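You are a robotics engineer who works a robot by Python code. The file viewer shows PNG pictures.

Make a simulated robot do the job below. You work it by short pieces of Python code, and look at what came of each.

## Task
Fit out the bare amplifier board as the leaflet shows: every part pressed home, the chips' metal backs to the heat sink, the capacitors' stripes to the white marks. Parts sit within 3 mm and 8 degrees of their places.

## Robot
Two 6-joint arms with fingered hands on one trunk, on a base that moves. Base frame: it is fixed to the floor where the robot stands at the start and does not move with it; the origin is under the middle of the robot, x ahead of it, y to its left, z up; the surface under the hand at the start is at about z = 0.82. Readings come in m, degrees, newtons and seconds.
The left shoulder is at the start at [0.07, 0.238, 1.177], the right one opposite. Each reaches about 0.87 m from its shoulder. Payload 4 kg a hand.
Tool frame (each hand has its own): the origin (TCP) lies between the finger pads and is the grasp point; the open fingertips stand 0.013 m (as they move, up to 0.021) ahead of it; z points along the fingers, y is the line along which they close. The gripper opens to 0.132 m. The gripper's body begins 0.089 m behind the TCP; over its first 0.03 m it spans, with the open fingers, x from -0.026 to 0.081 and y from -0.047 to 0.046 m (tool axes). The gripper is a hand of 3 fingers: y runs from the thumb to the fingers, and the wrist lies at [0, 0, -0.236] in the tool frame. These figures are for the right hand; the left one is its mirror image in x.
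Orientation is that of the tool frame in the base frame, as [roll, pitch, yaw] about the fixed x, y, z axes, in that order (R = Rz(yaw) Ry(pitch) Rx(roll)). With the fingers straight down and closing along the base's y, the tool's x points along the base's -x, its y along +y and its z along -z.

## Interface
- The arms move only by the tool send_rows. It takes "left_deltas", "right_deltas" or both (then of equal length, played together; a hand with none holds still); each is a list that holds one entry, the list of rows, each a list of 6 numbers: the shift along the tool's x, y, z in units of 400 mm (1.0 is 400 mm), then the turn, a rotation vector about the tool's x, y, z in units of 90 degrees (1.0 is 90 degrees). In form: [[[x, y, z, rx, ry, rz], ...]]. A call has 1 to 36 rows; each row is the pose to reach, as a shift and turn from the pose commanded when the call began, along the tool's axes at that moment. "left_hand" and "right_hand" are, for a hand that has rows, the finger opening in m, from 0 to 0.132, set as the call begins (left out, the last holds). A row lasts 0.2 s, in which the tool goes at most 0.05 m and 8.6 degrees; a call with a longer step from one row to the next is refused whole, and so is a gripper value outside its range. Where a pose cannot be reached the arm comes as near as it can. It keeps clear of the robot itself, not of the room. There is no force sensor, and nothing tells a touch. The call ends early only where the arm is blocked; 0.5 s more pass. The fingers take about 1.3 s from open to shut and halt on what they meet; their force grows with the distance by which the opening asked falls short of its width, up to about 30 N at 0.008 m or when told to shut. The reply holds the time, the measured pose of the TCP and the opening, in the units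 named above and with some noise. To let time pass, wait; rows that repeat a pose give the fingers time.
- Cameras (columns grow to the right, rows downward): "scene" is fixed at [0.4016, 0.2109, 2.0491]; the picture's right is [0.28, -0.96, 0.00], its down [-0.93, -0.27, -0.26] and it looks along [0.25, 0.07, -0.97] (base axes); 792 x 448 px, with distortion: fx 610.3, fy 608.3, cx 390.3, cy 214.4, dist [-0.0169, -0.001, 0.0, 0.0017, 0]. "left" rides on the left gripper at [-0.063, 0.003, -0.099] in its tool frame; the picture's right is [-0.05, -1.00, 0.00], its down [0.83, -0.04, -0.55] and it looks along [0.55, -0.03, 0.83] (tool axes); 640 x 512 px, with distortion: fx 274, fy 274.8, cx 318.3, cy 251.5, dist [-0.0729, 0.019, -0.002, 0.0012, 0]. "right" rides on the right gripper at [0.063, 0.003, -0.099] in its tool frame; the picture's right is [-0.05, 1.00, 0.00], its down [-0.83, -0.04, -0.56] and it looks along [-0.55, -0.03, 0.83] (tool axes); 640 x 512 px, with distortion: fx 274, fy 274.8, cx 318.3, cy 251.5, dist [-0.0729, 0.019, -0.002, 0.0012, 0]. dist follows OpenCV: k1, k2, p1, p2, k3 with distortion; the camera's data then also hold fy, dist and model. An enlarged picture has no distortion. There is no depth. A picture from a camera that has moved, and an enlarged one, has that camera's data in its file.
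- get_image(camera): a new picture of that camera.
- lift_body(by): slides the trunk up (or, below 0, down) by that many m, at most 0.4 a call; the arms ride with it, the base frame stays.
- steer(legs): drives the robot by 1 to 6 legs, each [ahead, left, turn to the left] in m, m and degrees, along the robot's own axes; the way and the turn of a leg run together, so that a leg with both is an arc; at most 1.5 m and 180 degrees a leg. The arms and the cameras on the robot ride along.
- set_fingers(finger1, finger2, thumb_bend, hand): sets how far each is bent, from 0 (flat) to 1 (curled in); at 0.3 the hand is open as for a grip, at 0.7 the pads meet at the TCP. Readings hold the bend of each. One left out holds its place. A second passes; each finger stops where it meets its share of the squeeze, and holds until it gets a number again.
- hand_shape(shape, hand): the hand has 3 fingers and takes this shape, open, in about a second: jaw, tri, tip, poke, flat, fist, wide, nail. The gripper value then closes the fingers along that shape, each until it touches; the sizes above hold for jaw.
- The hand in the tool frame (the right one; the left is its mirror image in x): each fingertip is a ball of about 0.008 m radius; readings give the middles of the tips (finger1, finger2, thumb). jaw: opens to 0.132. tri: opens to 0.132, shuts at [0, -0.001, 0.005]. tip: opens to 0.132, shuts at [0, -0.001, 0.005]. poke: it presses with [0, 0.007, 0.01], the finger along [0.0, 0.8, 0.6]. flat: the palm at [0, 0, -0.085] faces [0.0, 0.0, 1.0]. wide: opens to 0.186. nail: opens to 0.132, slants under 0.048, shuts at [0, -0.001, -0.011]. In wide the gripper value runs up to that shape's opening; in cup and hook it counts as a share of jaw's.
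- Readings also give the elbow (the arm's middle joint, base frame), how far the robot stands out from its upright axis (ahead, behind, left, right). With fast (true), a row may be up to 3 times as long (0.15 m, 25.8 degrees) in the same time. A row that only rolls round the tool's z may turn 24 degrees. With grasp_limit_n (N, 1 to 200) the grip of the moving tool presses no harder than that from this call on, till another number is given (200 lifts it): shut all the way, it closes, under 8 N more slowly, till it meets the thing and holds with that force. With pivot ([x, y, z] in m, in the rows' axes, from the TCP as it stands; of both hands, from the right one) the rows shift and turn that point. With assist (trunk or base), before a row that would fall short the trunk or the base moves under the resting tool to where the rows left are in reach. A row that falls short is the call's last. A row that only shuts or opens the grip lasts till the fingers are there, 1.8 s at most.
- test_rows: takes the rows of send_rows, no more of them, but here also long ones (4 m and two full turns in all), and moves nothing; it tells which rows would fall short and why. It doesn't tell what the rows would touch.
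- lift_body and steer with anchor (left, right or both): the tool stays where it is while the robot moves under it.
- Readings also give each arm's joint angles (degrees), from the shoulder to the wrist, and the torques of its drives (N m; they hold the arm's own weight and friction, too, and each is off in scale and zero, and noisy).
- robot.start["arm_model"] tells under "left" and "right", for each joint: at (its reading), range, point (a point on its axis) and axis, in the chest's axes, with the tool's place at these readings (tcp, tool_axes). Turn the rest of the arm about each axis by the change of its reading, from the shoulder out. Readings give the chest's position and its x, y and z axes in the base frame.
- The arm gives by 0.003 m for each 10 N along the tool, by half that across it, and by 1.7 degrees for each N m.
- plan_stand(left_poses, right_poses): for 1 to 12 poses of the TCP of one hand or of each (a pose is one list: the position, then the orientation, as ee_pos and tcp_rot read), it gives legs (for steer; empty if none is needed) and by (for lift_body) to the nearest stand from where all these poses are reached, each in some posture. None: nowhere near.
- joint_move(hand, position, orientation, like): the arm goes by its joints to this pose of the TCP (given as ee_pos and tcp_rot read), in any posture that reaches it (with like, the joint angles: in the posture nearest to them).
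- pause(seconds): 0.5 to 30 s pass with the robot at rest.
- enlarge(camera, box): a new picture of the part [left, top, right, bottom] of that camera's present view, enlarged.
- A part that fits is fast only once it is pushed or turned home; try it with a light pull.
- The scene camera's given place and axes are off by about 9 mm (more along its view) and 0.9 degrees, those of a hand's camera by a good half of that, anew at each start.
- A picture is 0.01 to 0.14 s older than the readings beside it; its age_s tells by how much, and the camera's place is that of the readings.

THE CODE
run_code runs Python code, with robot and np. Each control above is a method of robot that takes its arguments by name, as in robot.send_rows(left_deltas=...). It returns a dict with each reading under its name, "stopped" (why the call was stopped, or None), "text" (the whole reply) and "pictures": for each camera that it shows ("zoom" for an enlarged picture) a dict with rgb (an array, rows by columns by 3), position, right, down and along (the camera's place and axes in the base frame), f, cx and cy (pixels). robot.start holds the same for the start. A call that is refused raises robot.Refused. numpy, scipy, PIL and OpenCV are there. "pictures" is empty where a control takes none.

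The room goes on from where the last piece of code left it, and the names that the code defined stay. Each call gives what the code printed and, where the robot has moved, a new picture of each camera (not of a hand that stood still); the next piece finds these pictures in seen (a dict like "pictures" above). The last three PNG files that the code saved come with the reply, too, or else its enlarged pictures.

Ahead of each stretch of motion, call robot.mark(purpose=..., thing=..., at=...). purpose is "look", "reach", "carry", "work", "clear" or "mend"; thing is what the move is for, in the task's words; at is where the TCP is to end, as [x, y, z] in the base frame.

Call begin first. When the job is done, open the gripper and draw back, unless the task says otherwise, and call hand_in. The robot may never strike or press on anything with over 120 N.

Request:
begin()

```text
The code runs in /workdir/runs/start0.
clock: 0.0
left_ee_pos: [0.2736, 0.3565, 1.1577]
left_tcp_rot: [180.0, 0.0, 179.9]
left_gripper_width: 0.1321
left_shape: jaw
left_bend: [0.3, 0.3, 0.3]
left_fingertips: [[-0.0116, 0.074, 0.0048], [0.0116, 0.0747, 0.0052], [-0.0001, -0.0748, 0.0037]]
left_joint angles: [33.3, 121.6, 0.0, 130.9, -46.0, 97.4, -55.9]
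left_joint torques: [2.14, 8.28, -0.1, -3.68, -0.02, -0.01, 0.01]
left_elbow: [0.0028, 0.5105, 1.3341]
right_ee_pos: [0.6228, 0.0038, 1.157]
right_tcp_rot: [-179.9, -0.1, 179.9]
right_gripper_width: 0.132
right_shape: jaw
right_bend: [0.3, 0.3, 0.3]
right_fingertips: [[0.0124, 0.0742, 0.0046], [-0.0113, 0.0739, 0.005], [0.0006, -0.0757, 0.0035]]
right_joint angles: [109.2, -22.1, 0.0, 4.8, 7.7, -112.4, -66.1]
right_joint torques: [16.84, 1.55, -0.31, 5.55, -0.07, -0.07, 0.04]
right_elbow: [0.3424, -0.1158, 1.3037]
trunk travel left (down, up): [-0.623, 0.317]
robot x, y, heading: [0.0011, 0.0001, -0.2]
stands out: [0.671, 0.235, 0.594, 0.307]
chest position: [0.0033, 0.0016, 1.1752]
chest axes: [[1.0, 0.0, -0.0022], [0.0, 1.0, -0.0015], [0.0022, 0.0015, 1.0]]
at 0 s; pictures: scene, right, left
```

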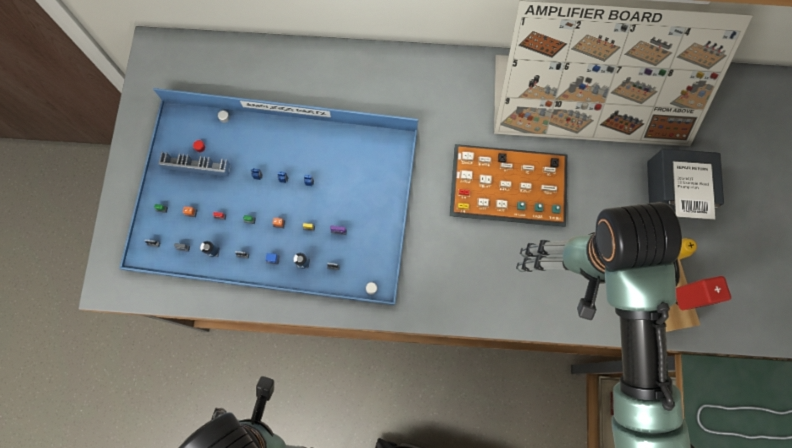

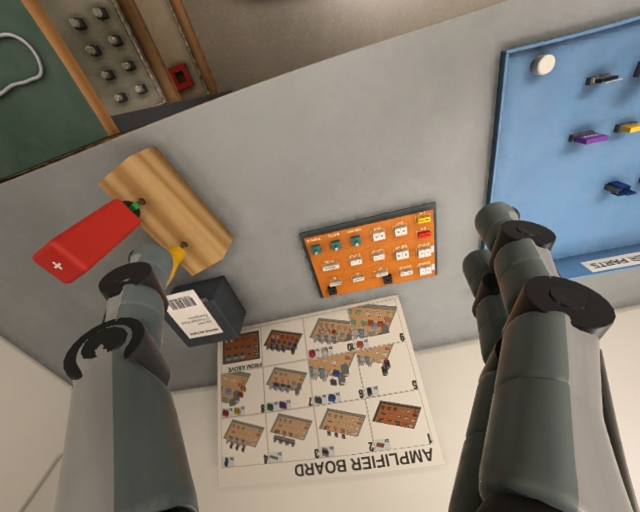

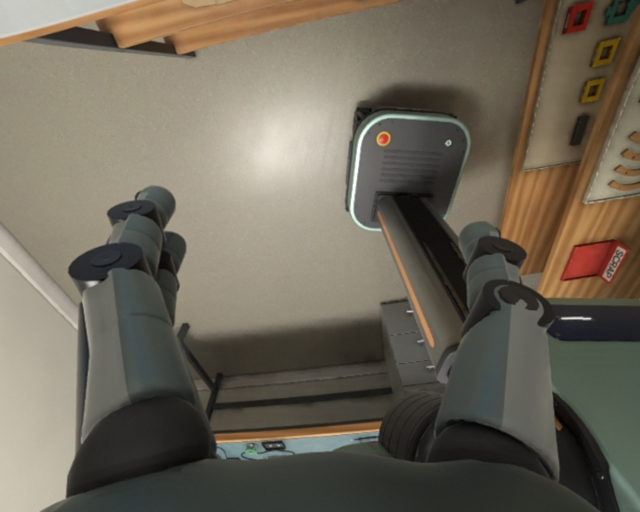

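```python
from PIL import Image
import cv2, json
print(robot.start.keys())
print(robot.start['arm_model'])
def zoom(cam,box,name=None):
    r=robot.enlarge(camera=cam,box=box)
    p=r['pictures']['zoom']
    if name: Image.fromarray(p['rgb']).save(name)
    return p
z1=zoom('scene',[490,0,760,150],'z1.png')
z2=zoom('scene',[440,135,580,235],'z2.png')
z3=zoom('scene',[120,85,420,305],'z3.png')
print({k:(v if k!='rgb' else v.shape) for k,v in z1.items()})
print({k:(v if k!='rgb' else v.shape) for k,v in robot.start['pictures']['right'].items()})
```

```text
dict_keys(['stopped', 'text', 'clock', 'left_ee_pos', 'left_tcp_rot', 'left_gripper_width', 'left_shape', 'left_bend', 'left_fingertips', 'left_joint angles', 'left_joint torques', 'left_elbow', 'right_ee_pos', 'right_tcp_rot', 'right_gripper_width', 'right_shape', 'right_bend', 'right_fingertips', 'right_joint angles', 'right_joint torques', 'right_elbow', 'trunk travel left (down, up)', 'robot x, y, heading', 'stands out', 'chest position', 'chest axes', 'pictures', 'arm_model'])
{'left': {'at': [33.31, 121.55, 0.0, 130.89, -46.01, 97.4, -55.85], 'range': [[-66.0, 170.0], [-23.0, 147.0], [0.0, 0.0], [2.0, 144.0], [-164.0, 164.0], [-115.0, 115.0], [-172.0, 172.0]], 'point': [[0.0674, 0.1661, 0.0008], [0.0674, 0.2359, 0.0009], [0.0397, 0.3178, 0.043], [-0.0001, 0.5089, 0.1578], [0.0925, 0.4718, 0.1916], [0.2683, 0.3521, 0.2195], [0.2685, 0.3522, 0.1645]], 'axis': [[0.0, -1.0, -0.0015], [0.8345, -0.0008, 0.551], [0.0, 0.0, 0.0], [0.4695, 0.5244, -0.7103], [-0.8196, 0.558, -0.1299], [0.5623, 0.8269, 0.0043], [-0.0033, -0.003, 1.0]], 'slides': [False, False, False, False, False, False, False], 'tcp': [0.2691, 0.3528, -0.0169], 'tool_axes': [[-1.0, 0.0012, -0.0033], [0.0012, 1.0, 0.003], [0.0033, 0.003, -1.0]]}, 'right': {'at':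 [109.16, -22.07, 0.0, 4.75, 7.66, -112.35, -66.1], 'range': [[-66.0, 170.0], [-23.0, 147.0], [0.0, 0.0], [2.0, 144.0], [-164.0, 164.0], [-115.0, 115.0], [-172.0, 172.0]], 'point': [[0.0674, -0.1696, 0.0003], [0.0674, -0.2394, 0.0002], [0.1515, -0.2033, 0.0297], [0.3379, -0.1191, 0.1267], [0.4352, -0.0804, 0.1381], [0.6163, -0.0002, 0.2204], [0.6165, -0.0001, 0.1654]], 'axis': [[0.0, -1.0, -0.0015], [0.3302, 0.0014, -0.9439], [0.0, 0.0, 0.0], [0.3547, -0.9269, 0.1227], [0.8444, 0.3739, 0.3837], [0.405, -0.9143, -0.0004], [0.0032, 0.0019, -1.0]], 'slides': [False, False, False, False, False, False, False], 'tcp': [0.617, 0.0002, -0.0159], 'tool_axes': [[-1.0, 0.0001, -0.0032], [0.0001, 1.0, 0.0019], [0.0032, 0.0019, -1.0]]}}
{'position': array([0.4016, 0.2109, 2.0491]), 'right': array([ 0.2758, -0.9612,  0.    ]), 'down': array([-0.929 , -0.2665, -0.2568]), 'along': array([ 0.2468,  0.0708, -0.9665]), 'f': 1777.2, 'cx': -290.3, 'cy': 632.8, 'age_s': 0.069, 'rgb': (447, 792, 3)}
{'position': array([0.56  , 0.0068, 1.2582]), 'right': array([ 0.0512,  0.9986, -0.0012]), 'down': array([ 0.831 , -0.0419,  0.5547]), 'along': array([ 0.5539, -0.0293, -0.8321]), 'f': 274.0, 'cx': 318.3, 'cy': 251.5, 'fy': 274.8, 'dist': array([-0.0729,  0.019 , -0.002 ,  0.0012,  0.    ]), 'model': 'radial', 'age_s': 0.024, 'rgb': (512, 640, 3)}
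at 0 s; pictures: z1.png, z2.png, z3.png
```

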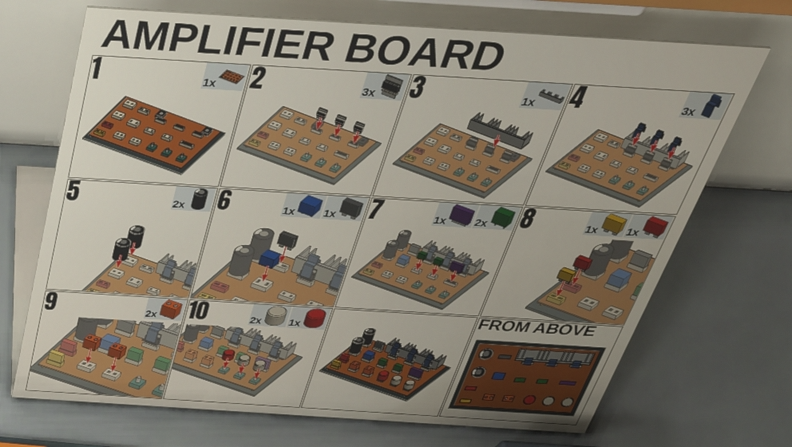

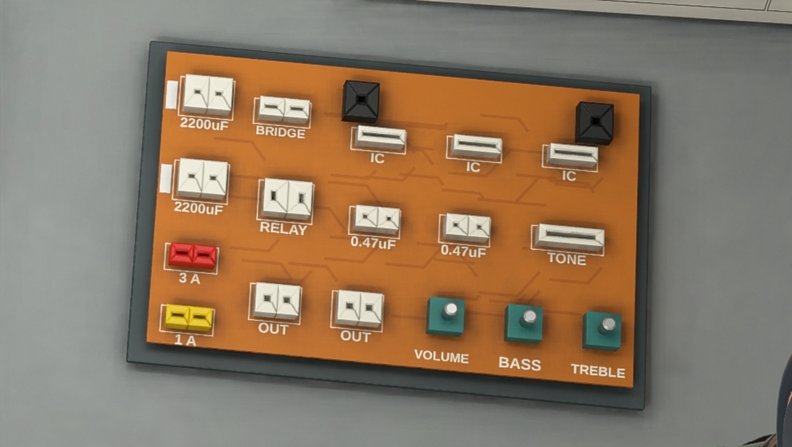

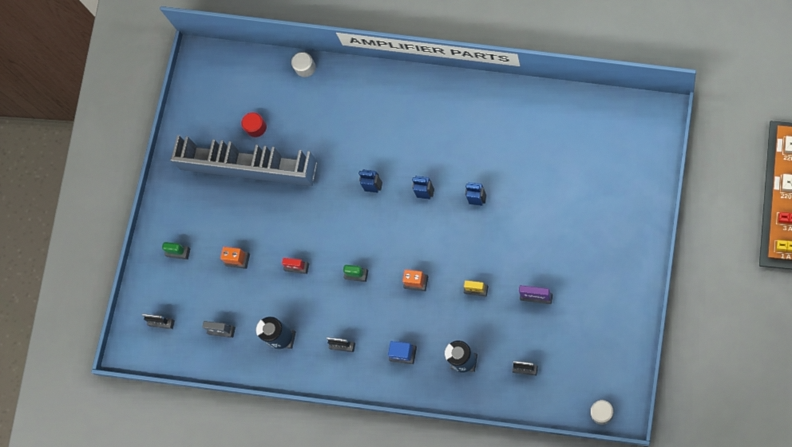

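```python
def big(p,name,s=2):
    im=Image.fromarray(p['rgb']); im=im.resize((int(im.width*s),int(im.height*s)),Image.LANCZOS); im.save(name)
big(zoom('scene',[515,15,635,82]),'a.png',1.6)
big(zoom('scene',[625,15,745,82]),'b.png',1.6)
big(zoom('scene',[495,60,615,137]),'c.png',1.6)
```

```text
at 0 s; pictures: a.png, b.png, c.png
```

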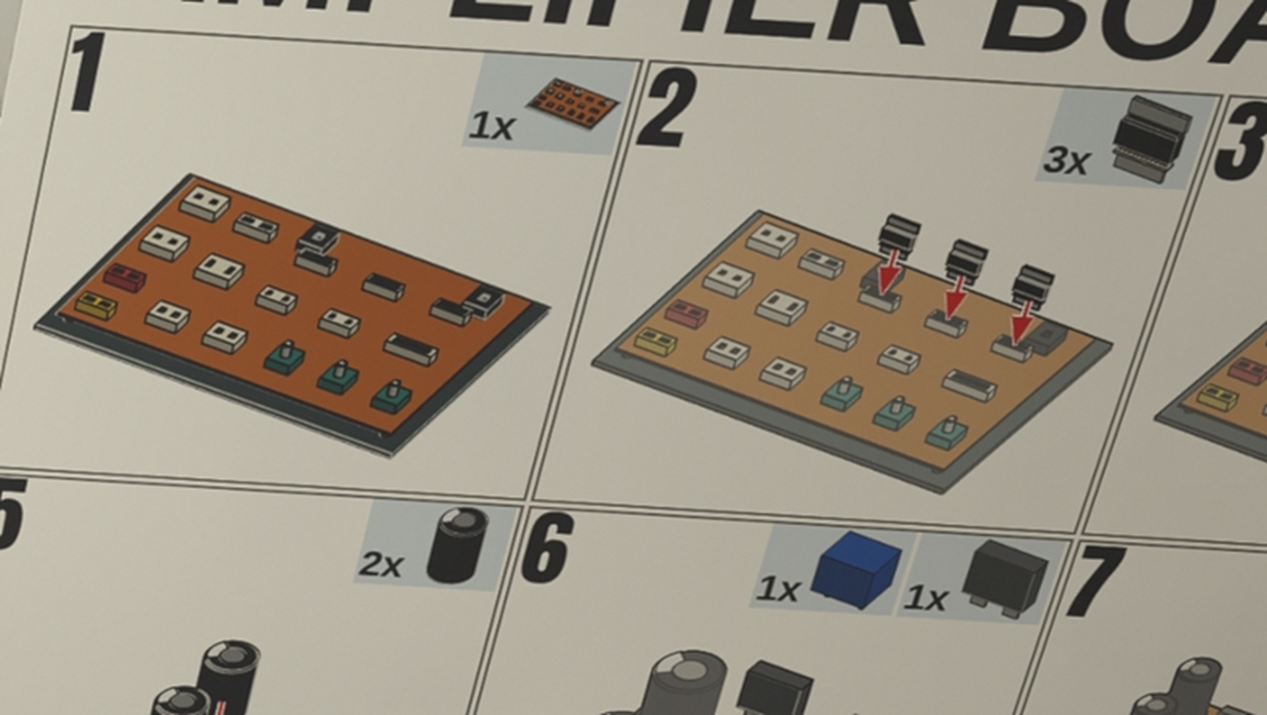

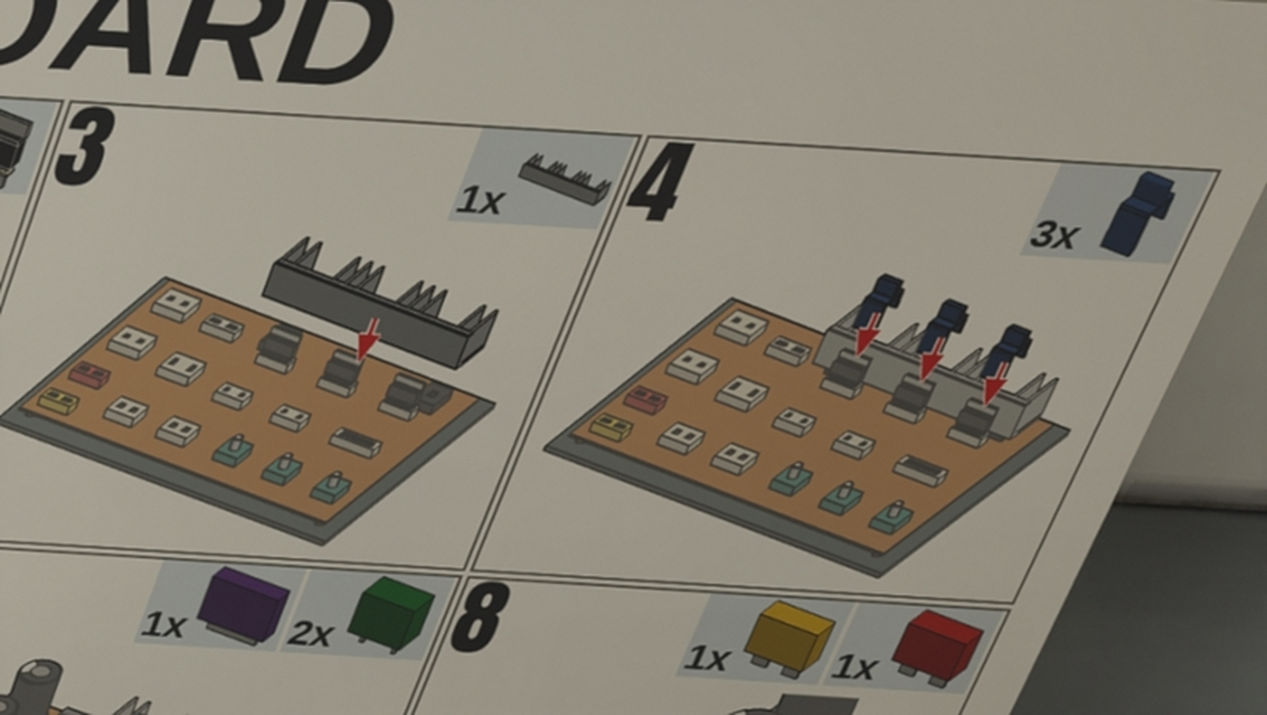

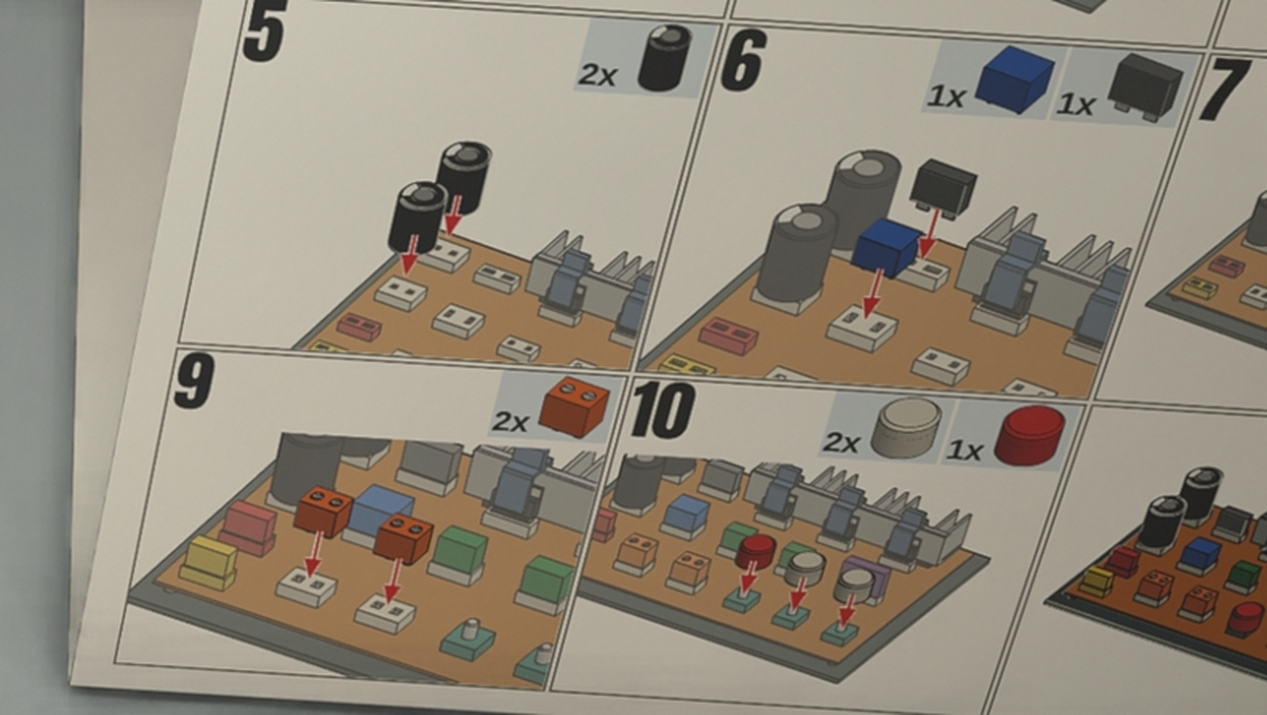

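```python
big(zoom('scene',[605,60,725,127]),'a.png',1.6)
big(zoom('scene',[590,95,710,150]),'b.png',1.6)
big(zoom('scene',[630,105,710,150]),'c.png',1.6)
```

```text
at 0 s; pictures: a.png, b.png, c.png
```

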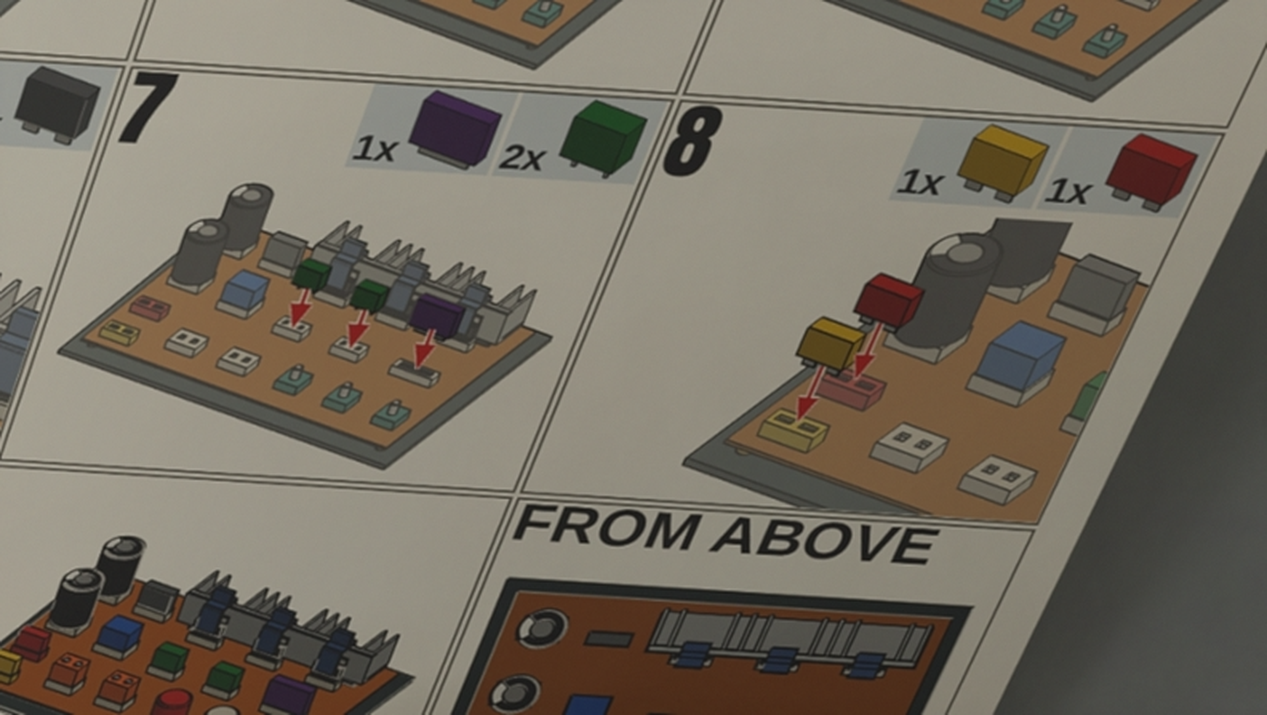

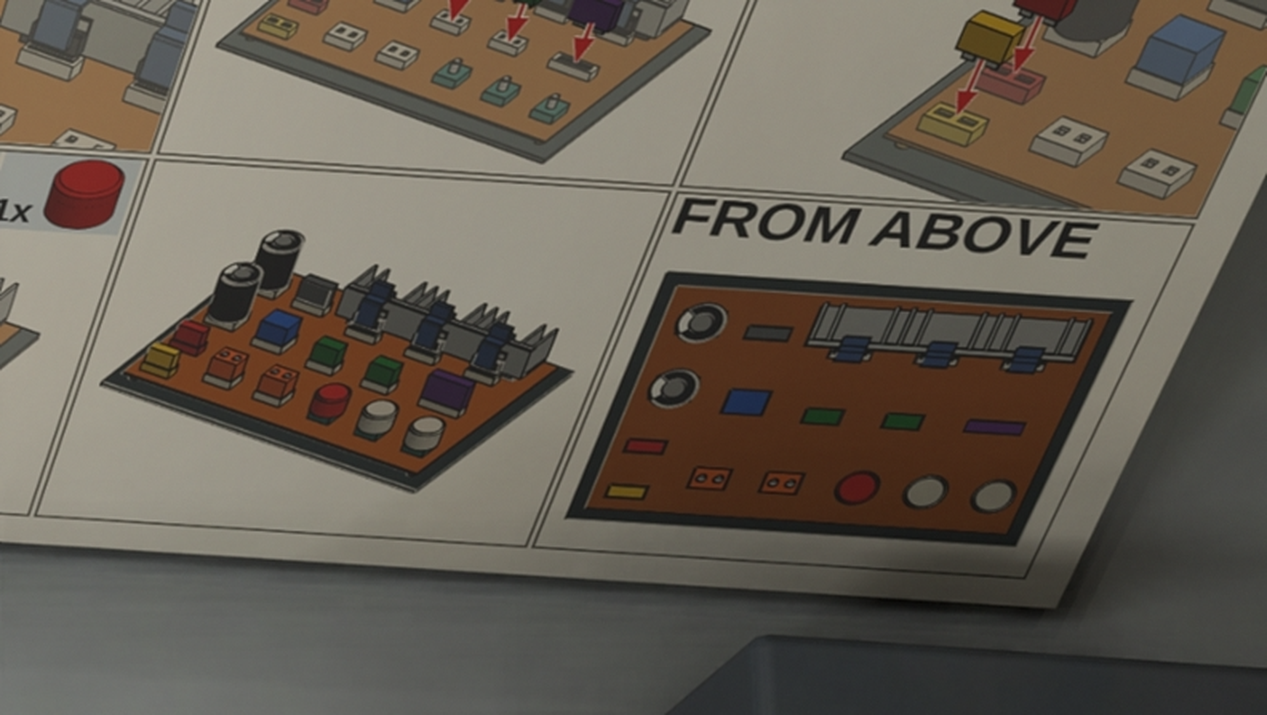

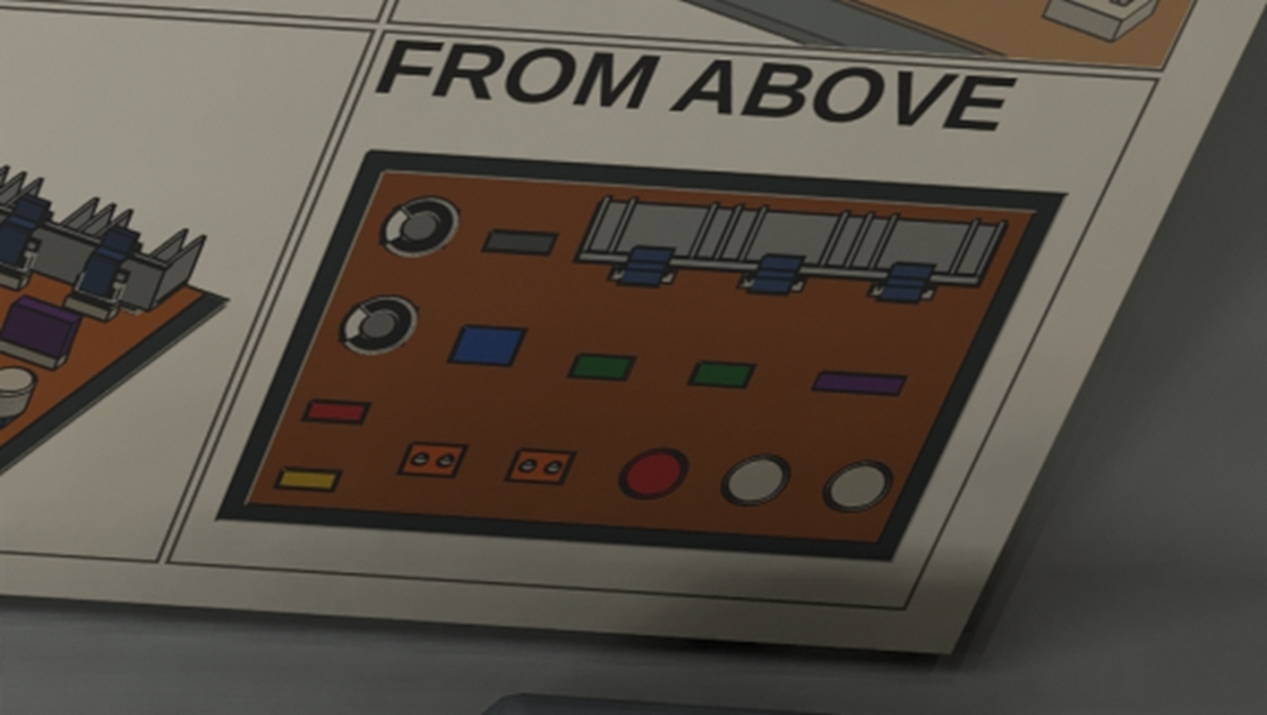

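```python
big(zoom('scene',[135,195,255,270]),'a.png',1.6)
big(zoom('scene',[235,205,355,280]),'b.png',1.6)
big(zoom('scene',[150,130,325,200]),'c.png',1.6)
```

```text
at 0 s; pictures: a.png, b.png, c.png
```

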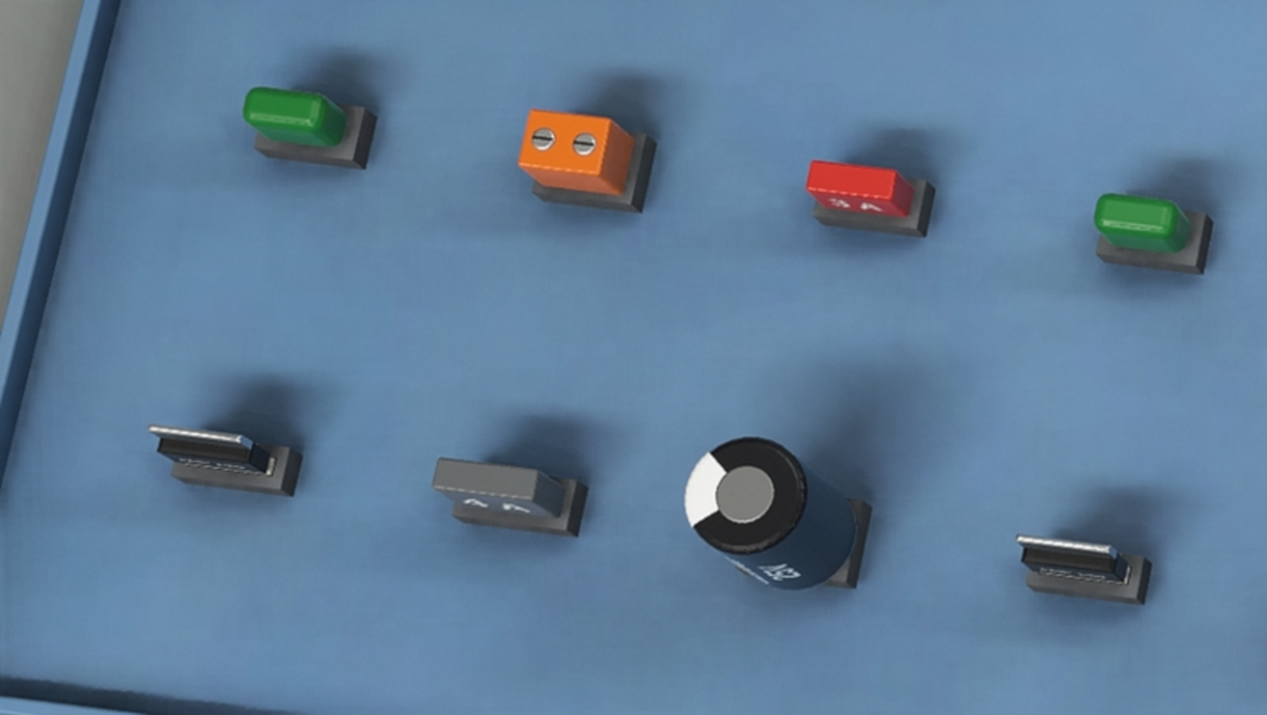

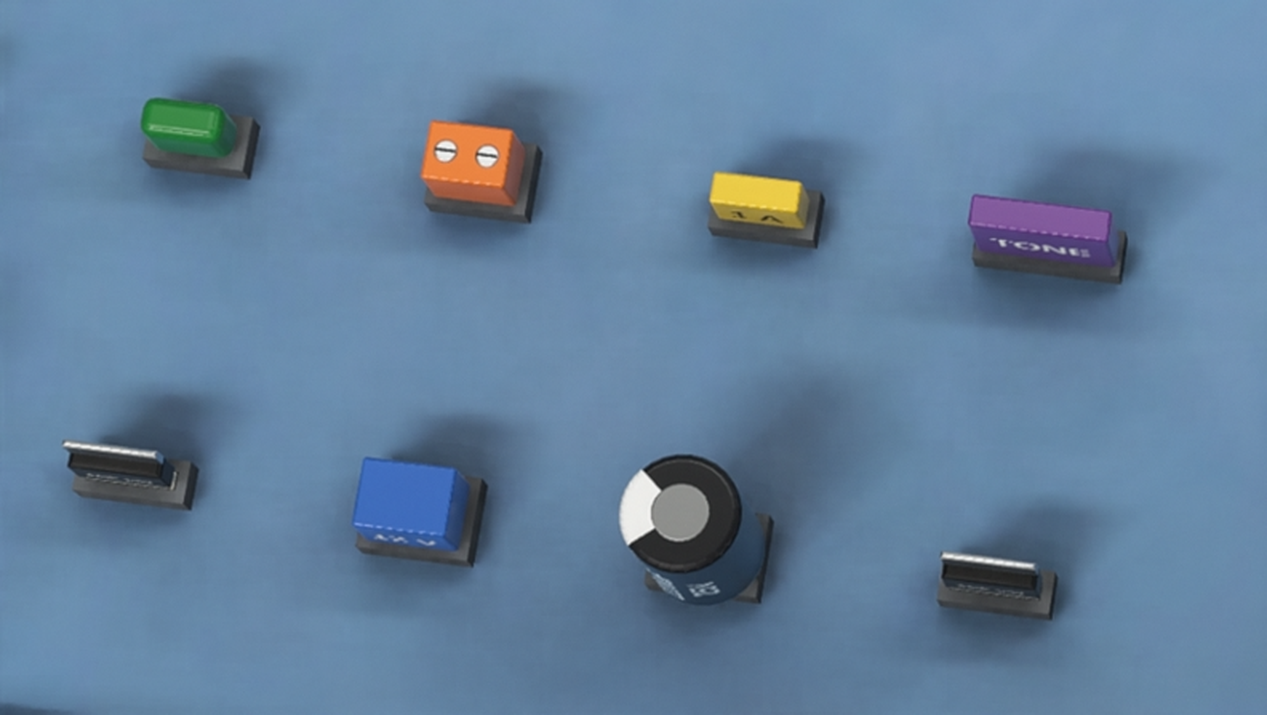

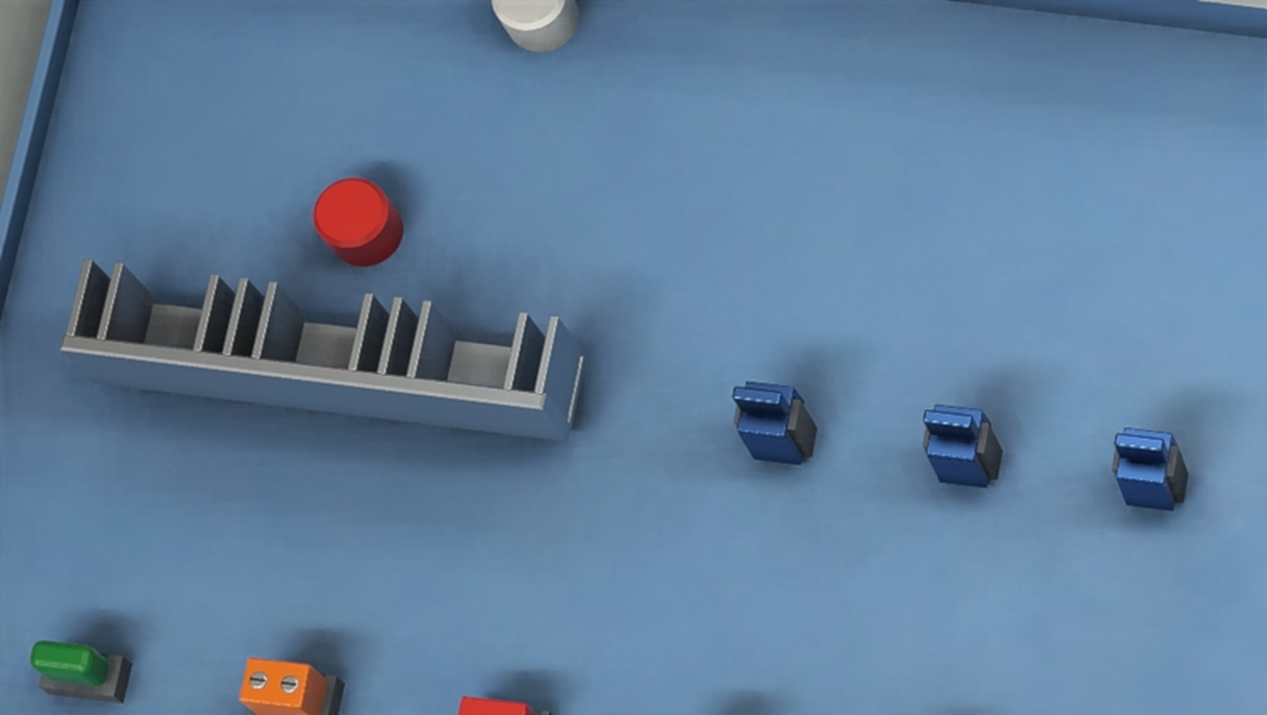

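```python
import pickle, os
from scipy.spatial.transform import Rotation as Rot
from scipy.optimize import least_squares
np.set_printoptions(precision=4,suppress=True,linewidth=150)
def ray(p,u,v):
    fx=p['f']; fy=p.get('fy',fx)
    if p.get('dist') is not None:
        K=np.array([[fx,0,p['cx']],[0,fy,p['cy']],[0,0,1.]])
        xy=cv2.undistortPointsIter(np.array([[[u,v]]],float),K,np.array(p['dist'],float),None,None,(3,50,1e-9))[0,0]
    else: xy=((u-p['cx'])/fx,(v-p['cy'])/fy)
    d=xy[0]*np.array(p['right'])+xy[1]*np.array(p['down'])+np.array(p['along'])
    return np.array(p['position'],float),d/np.linalg.norm(d)
def onz(p,u,v,z):
    o,d=ray(p,u,v); return o+d*(z-o[2])/d[2]
def proj(p,X):
    X=np.atleast_2d(X)-np.array(p['position'])
    x=X@p['right']/(X@p['along']); y=X@p['down']/(X@p['along'])
    if p.get('dist') is not None:
        k1,k2,p1,p2,k3=p['dist']; r2=x*x+y*y; s=1+k1*r2+k2*r2**2+k3*r2**3
        x,y=x*s+2*p1*x*y+p2*(r2+2*x*x),y*s+p1*(r2+2*y*y)+2*p2*x*y
    return np.stack([x*p['f']+p['cx'],y*p.get('fy',p['f'])+p['cy']],1)
def tri(obs):
    A=np.zeros((3,3));b=np.zeros(3);rs=[]
    for p,u,v in obs:
        o,d=ray(p,u,v);M=np.eye(3)-np.outer(d,d);A+=M;b+=M@o;rs.append((o,M))
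    X=np.linalg.solve(A,b); return X,[float(np.linalg.norm(M@(X-o))) for o,M in rs]
S0=robot.start['pictures']['scene']; R0=robot.start['pictures']['right']
zr=zoom('right',[295,190,445,310],'a.png'); print({k:(v if k!='rgb' else v.shape) for k,v in zr.items()})
zr2=zoom('right',[490,40,640,220],'b.png')
zs=zoom('scene',[445,140,575,230],'c.png');print({k:(v if k!='rgb' else v.shape) for k,v in zs.items()})
for n,uv in dict(b1=(455,144),b2=(567,153),b3=(565,226),b4=(449,216),t1=(122,267),t2=(395,303),t3=(417,130),t4=(163,97),e1=(80,309),e2=(570,347)).items(): print(n,onz(S0,*uv,0.82))
```

```text
{'position': array([0.56  , 0.0068, 1.2582]), 'right': array([ 0.0512,  0.9986, -0.0012]), 'down': array([ 0.831 , -0.0419,  0.5547]), 'along': array([ 0.5539, -0.0293, -0.8321]), 'f': 1150.6, 'cx': 98.4, 'cy': 261.5, 'age_s': 0.024, 'rgb': (512, 640, 3)}
{'position': array([0.4016, 0.2109, 2.0491]), 'right': array([ 0.2758, -0.9612,  0.    ]), 'down': array([-0.929 , -0.2665, -0.2568]), 'along': array([ 0.2468,  0.0708, -0.9665]), 'f': 3021.1, 'cx': -196.6, 'cy': 369.7, 'age_s': 0.069, 'rgb': (447, 792, 3)}
b1 [0.9048 0.2106 0.82  ]
b2 [ 0.9511 -0.0251  0.82  ]
b3 [ 0.7913 -0.0541  0.82  ]
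b4 [0.7458 0.1825 0.82  ]
t1 [0.4564 0.7984 0.82  ]
t2 [0.5406 0.241  0.82  ]
t3 [0.9136 0.2977 0.82  ]
t4 [0.8355 0.8575 0.82  ]
e1 [0.3528 0.8477 0.82  ]
e2 [ 0.5522 -0.1143  0.82  ]
at 0 s; pictures: a.png, b.png, c.png
```

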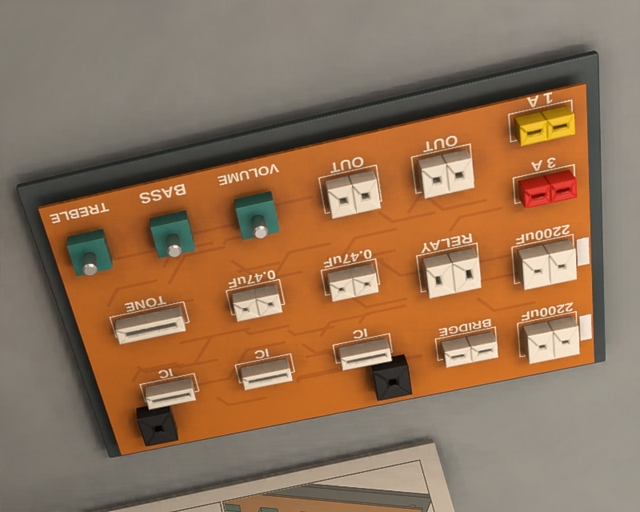

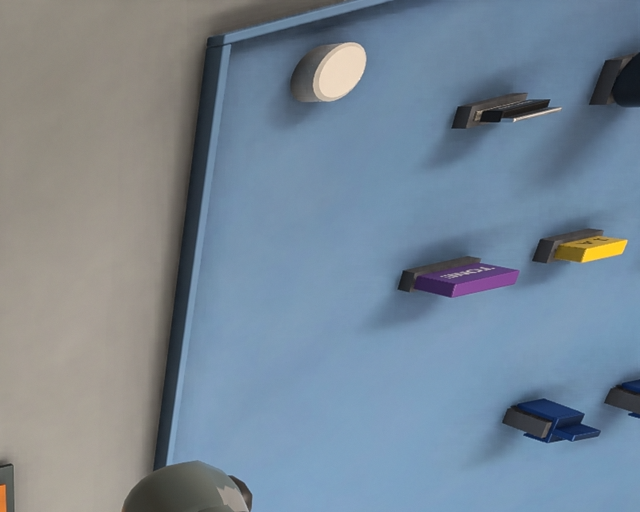

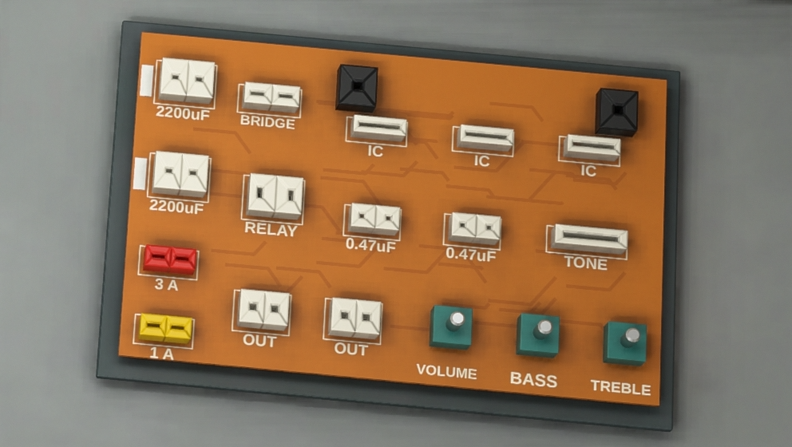

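```python
import time
L0=robot.start['pictures']['left']
for n,uv in dict(fl=(358,112),fr=(470,112),br=(452,220),bl=(345,228),col=(402,205)).items(): print(n,onz(L0,*uv,0.2),onz(L0,*uv,0.1))
for n,uv,z in [('green corner',(680,355),.82),('green b',(682,448),.82),('drawer',(587,376),.65),('drawer',(587,447),.65),('leg',(573,365),.4),('leaf bl',(499,129),.825),('leaf br',(693,143),.825)]: print(n,onz(S0,*uv,z))
# leaflet top corners
print(tri([(S0,520,2),(R0,444,464)]),tri([(S0,752,16),(R0,218,486)]),tri([(S0,499,129),(R0,397,296)]))
# board corners
for a,b in [((141,32),(594,366)),((667,80),(120,454)),((660,405),(39,207)),((118,355),(585,84)),((456,319),(261,232)),((632,335),(89,268))]:
    print(tri([(zs,*a),(zr,*b)]))
big(zoom('scene',[500,200,680,320]),'a.png',1.3)
big(zoom('left',[0,0,640,256]),'b.png',1.6)
big(zoom('left',[320,0,640,400]),'c.png',1.6)
```

```text
fl [0.2264 0.2144 0.2   ] [0.216  0.2008 0.1   ]
fr [ 0.2542 -0.1833  0.2   ] [ 0.2464 -0.2345  0.1   ]
br [-0.1701 -0.2509  0.2   ] [-0.2181 -0.3086  0.1   ]
bl [-0.2355  0.2121  0.2   ] [-0.2897  0.1983  0.1   ]
col [-0.1137 -0.015   0.2   ] [-0.1564 -0.0503  0.1   ]
green corner [ 0.5964 -0.3261  0.82  ]
green b [ 0.4253 -0.3579  0.82  ]
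drawer [ 0.5213 -0.2085  0.65  ]
drawer [ 0.3746 -0.2381  0.65  ]
leg [ 0.5602 -0.2425  0.4   ]
leaf bl [0.9625 0.1281 0.825 ]
leaf br [ 1.0464 -0.28    0.825 ]
(array([1.0768, 0.1728, 1.1052]), [0.0060544531238281634, 0.0060544531238283785]) (array([ 1.1691, -0.2207,  1.1046]), [0.01127829710267854, 0.01127829710267842]) (array([0.9384, 0.1361, 0.8665]), [0.006883957107975151, 0.006883957107975038])
(array([0.88  , 0.2022, 0.8735]), [0.00029955621080378304, 0.00029955621080396226])
(array([ 0.9123, -0.0057,  0.8853]), [0.003994272662398701, 0.003994272662398821])
(array([ 0.7699, -0.0276,  0.9088]), [0.00258031865390334, 0.0025803186539033185])
(array([0.7458, 0.1757, 0.8715]), [0.002607811410070371, 0.002607811410070362])
(array([0.7838, 0.0537, 0.9071]), [0.00011781169485435696, 0.00011781169485434529])
(array([ 0.7929, -0.0107,  0.9142]), [0.0020920772425904914, 0.002092077242590573])
at 0 s; pictures: a.png, b.png, c.png
```

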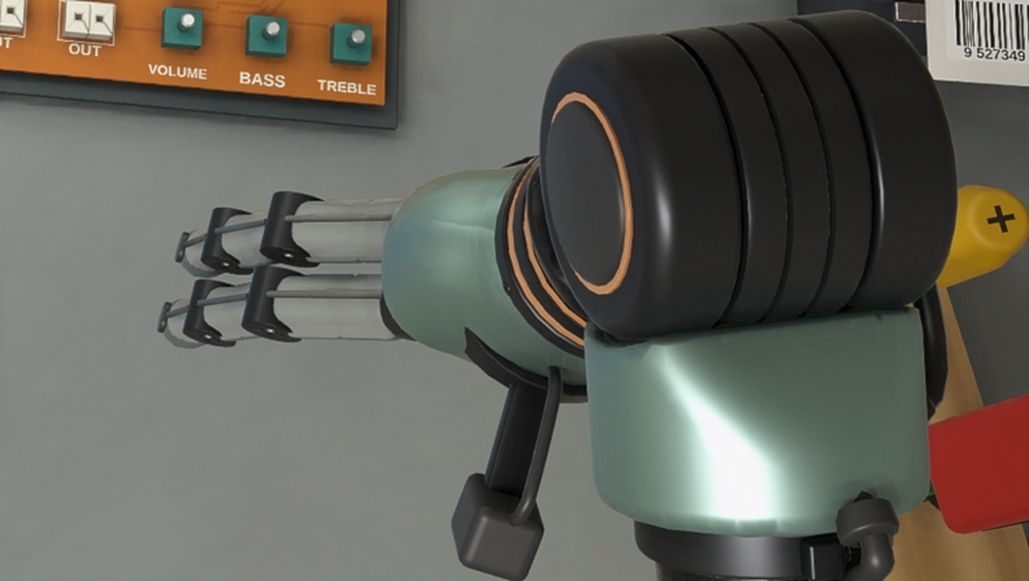

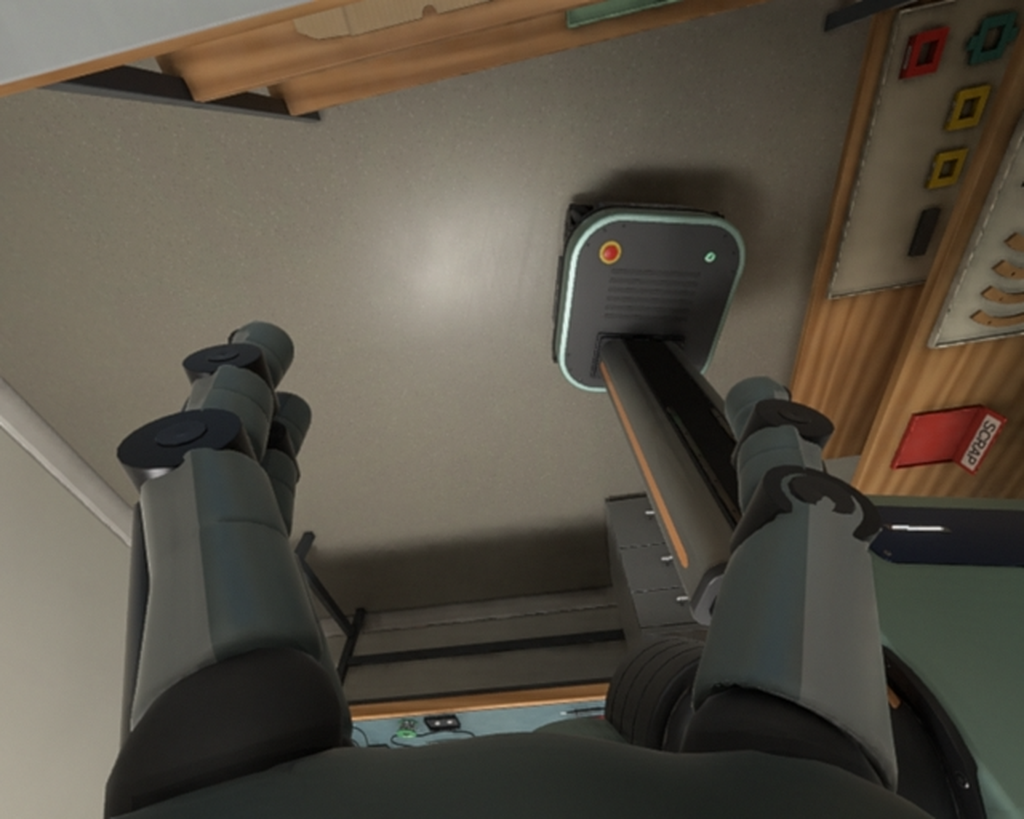

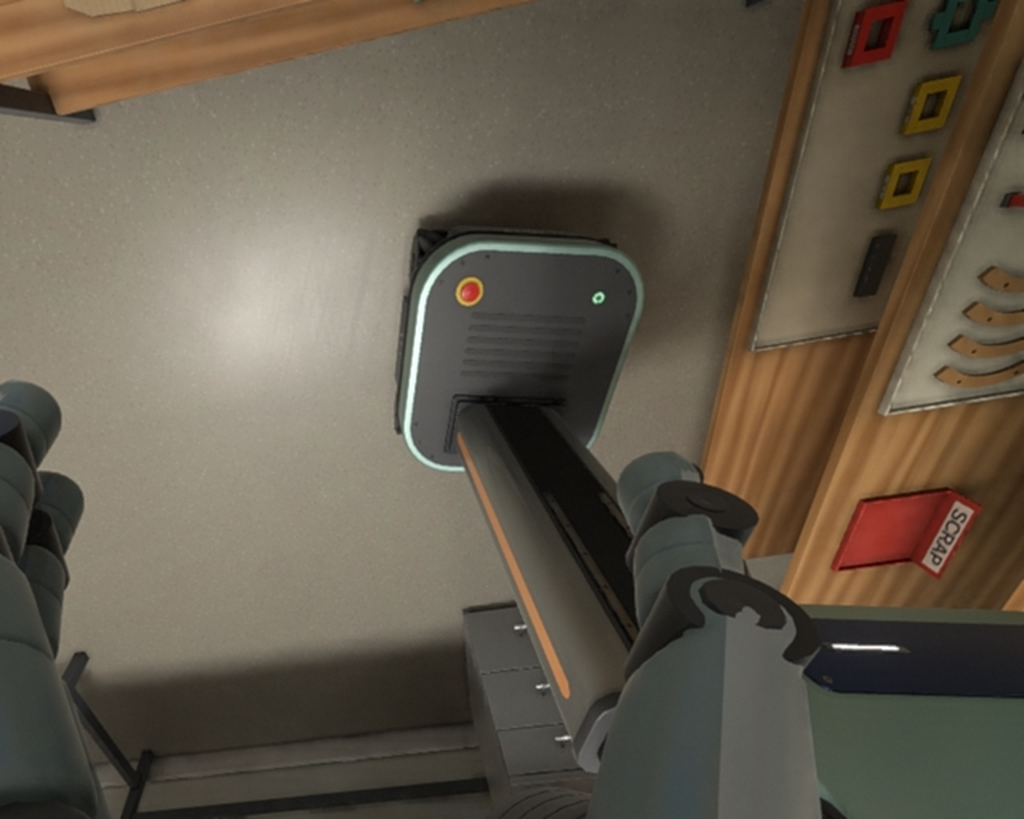

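```python
ang=np.radians(11.3); U=np.array([np.cos(ang),np.sin(ang),0]); V=np.array([-np.sin(ang),np.cos(ang),0])
def uv(X): return np.array([X@U,X@V,X[2]])
for n,p,z in [('legfoot',(200,75),0),('table edge',(0,60),.82),('table edge2',(180,5),.82),('shelf a',(182,72),.15),('shelf b',(470,2),.15),('leg2',(517,17),0),('side',(498,240),.2),('side',(547,10),.2)]:
    X=onz(L0,*p,z); print(n,X,uv(X))
AM=robot.start['arm_model']
def fk(side,q):
    m=AM[side]; T=np.eye(4); pts=[]
    for i in range(7):
        a=np.array(m['axis'][i]); p=np.array(m['point'][i]); pts.append(T[:3,:3]@p+T[:3,3])
        if np.linalg.norm(a)<.5: continue
        R=Rot.from_rotvec(a/np.linalg.norm(a)*np.radians(q[i]-m['at'][i])).as_matrix()
        A=np.eye(4);A[:3,:3]=R;A[:3,3]=p-R@p;T=T@A
    return T[:3,:3]@np.array(m['tcp'])+T[:3,3],T[:3,:3]@np.array(m['tool_axes']).T,pts
def ik(side,p,R,q0):
    idx=[0,1,3,4,5,6]; rg=np.array(AM[side]['range'])[idx]
    def f(x):
        q=np.zeros(7);q[idx]=x;P,RR,_=fk(side,q)
        return np.r_[(P-p)*1000,Rot.from_matrix(RR@R.T).as_rotvec()*200]
    x0=np.clip(np.array(q0)[idx],rg[:,0]+.1,rg[:,1]-.1)
    s=least_squares(f,x0,bounds=(rg[:,0],rg[:,1]),max_nfev=60)
    q=np.zeros(7);q[idx]=s.x;return q,np.linalg.norm(s.fun)
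def Rdown(yaw): # yaw = heading of the tool's x axis, fingers down
    return Rot.from_euler('xyz',[180,0,yaw],degrees=True).as_matrix()
pp=dict(chip1=(152,241),chip2=(242,253),chip3=(333,265),sink=(193,165),clip1=(256,173),clip3=(308,180),green1=(160,206),red=(199,145),w1=(223,116),w2=(371,288),
 cap1=(467,156),ic3=(554,169),fuse1=(463,207),treble=(556,209))
PP={k:onz(S0,*v,0.85) for k,v in pp.items()}
for k,v in PP.items(): print(k,v,uv(v))
```

```text
legfoot [0.3124 0.8285 0.    ] [0.4686 0.7512 0.    ]
table edge [0.3365 0.7967 0.82  ] [0.4861 0.7154 0.82  ]
table edge2 [0.4031 0.5341 0.82  ] [0.5    0.4448 0.82  ]
shelf a [0.3227 0.8346 0.15  ] [0.48   0.7552 0.15  ]
shelf b [ 0.5594 -0.1037  0.15  ] [ 0.5282 -0.2113  0.15  ]
leg2 [ 0.5612 -0.3534  0.    ] [ 0.4811 -0.4565  0.    ]
side [-0.2583 -0.5032  0.2   ] [-0.3519 -0.4428  0.2   ]
side [ 0.5473 -0.3247  0.2   ] [ 0.4731 -0.4256  0.2   ]
chip1 [0.5216 0.7458 0.85  ] [0.6576 0.6291 0.85  ]
chip2 [0.5487 0.5622 0.85  ] [0.6482 0.4438 0.85  ]
chip3 [0.5759 0.3796 0.85  ] [0.6391 0.2594 0.85  ]
sink [0.6971 0.7237 0.85  ] [0.8253 0.5731 0.85  ]
clip1 [0.7166 0.5911 0.85  ] [0.8186 0.4393 0.85  ]
clip3 [0.7318 0.4825 0.85  ] [0.8122 0.3298 0.85  ]
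green1 [0.5948 0.7573 0.85  ] [0.7317 0.6261 0.85  ]
red [0.7424 0.7274 0.85  ] [0.8705 0.5678 0.85  ]
w1 [0.8186 0.7015 0.85  ] [0.9402 0.5275 0.85  ]
w2 [0.5526 0.2938 0.85  ] [0.5995 0.1798 0.85  ]
cap1 [0.8735 0.1799 0.85  ] [0.8918 0.0052 0.85  ]
ic3 [ 0.8954 -0.0006  0.85  ] [ 0.8779 -0.1761  0.85  ]
fuse1 [0.7637 0.1606 0.85  ] [0.7804 0.0078 0.85  ]
treble [ 0.8119 -0.0226  0.85  ] [ 0.7917 -0.1813  0.85  ]
at 0 s; pictures: none, as the robot has not moved
```

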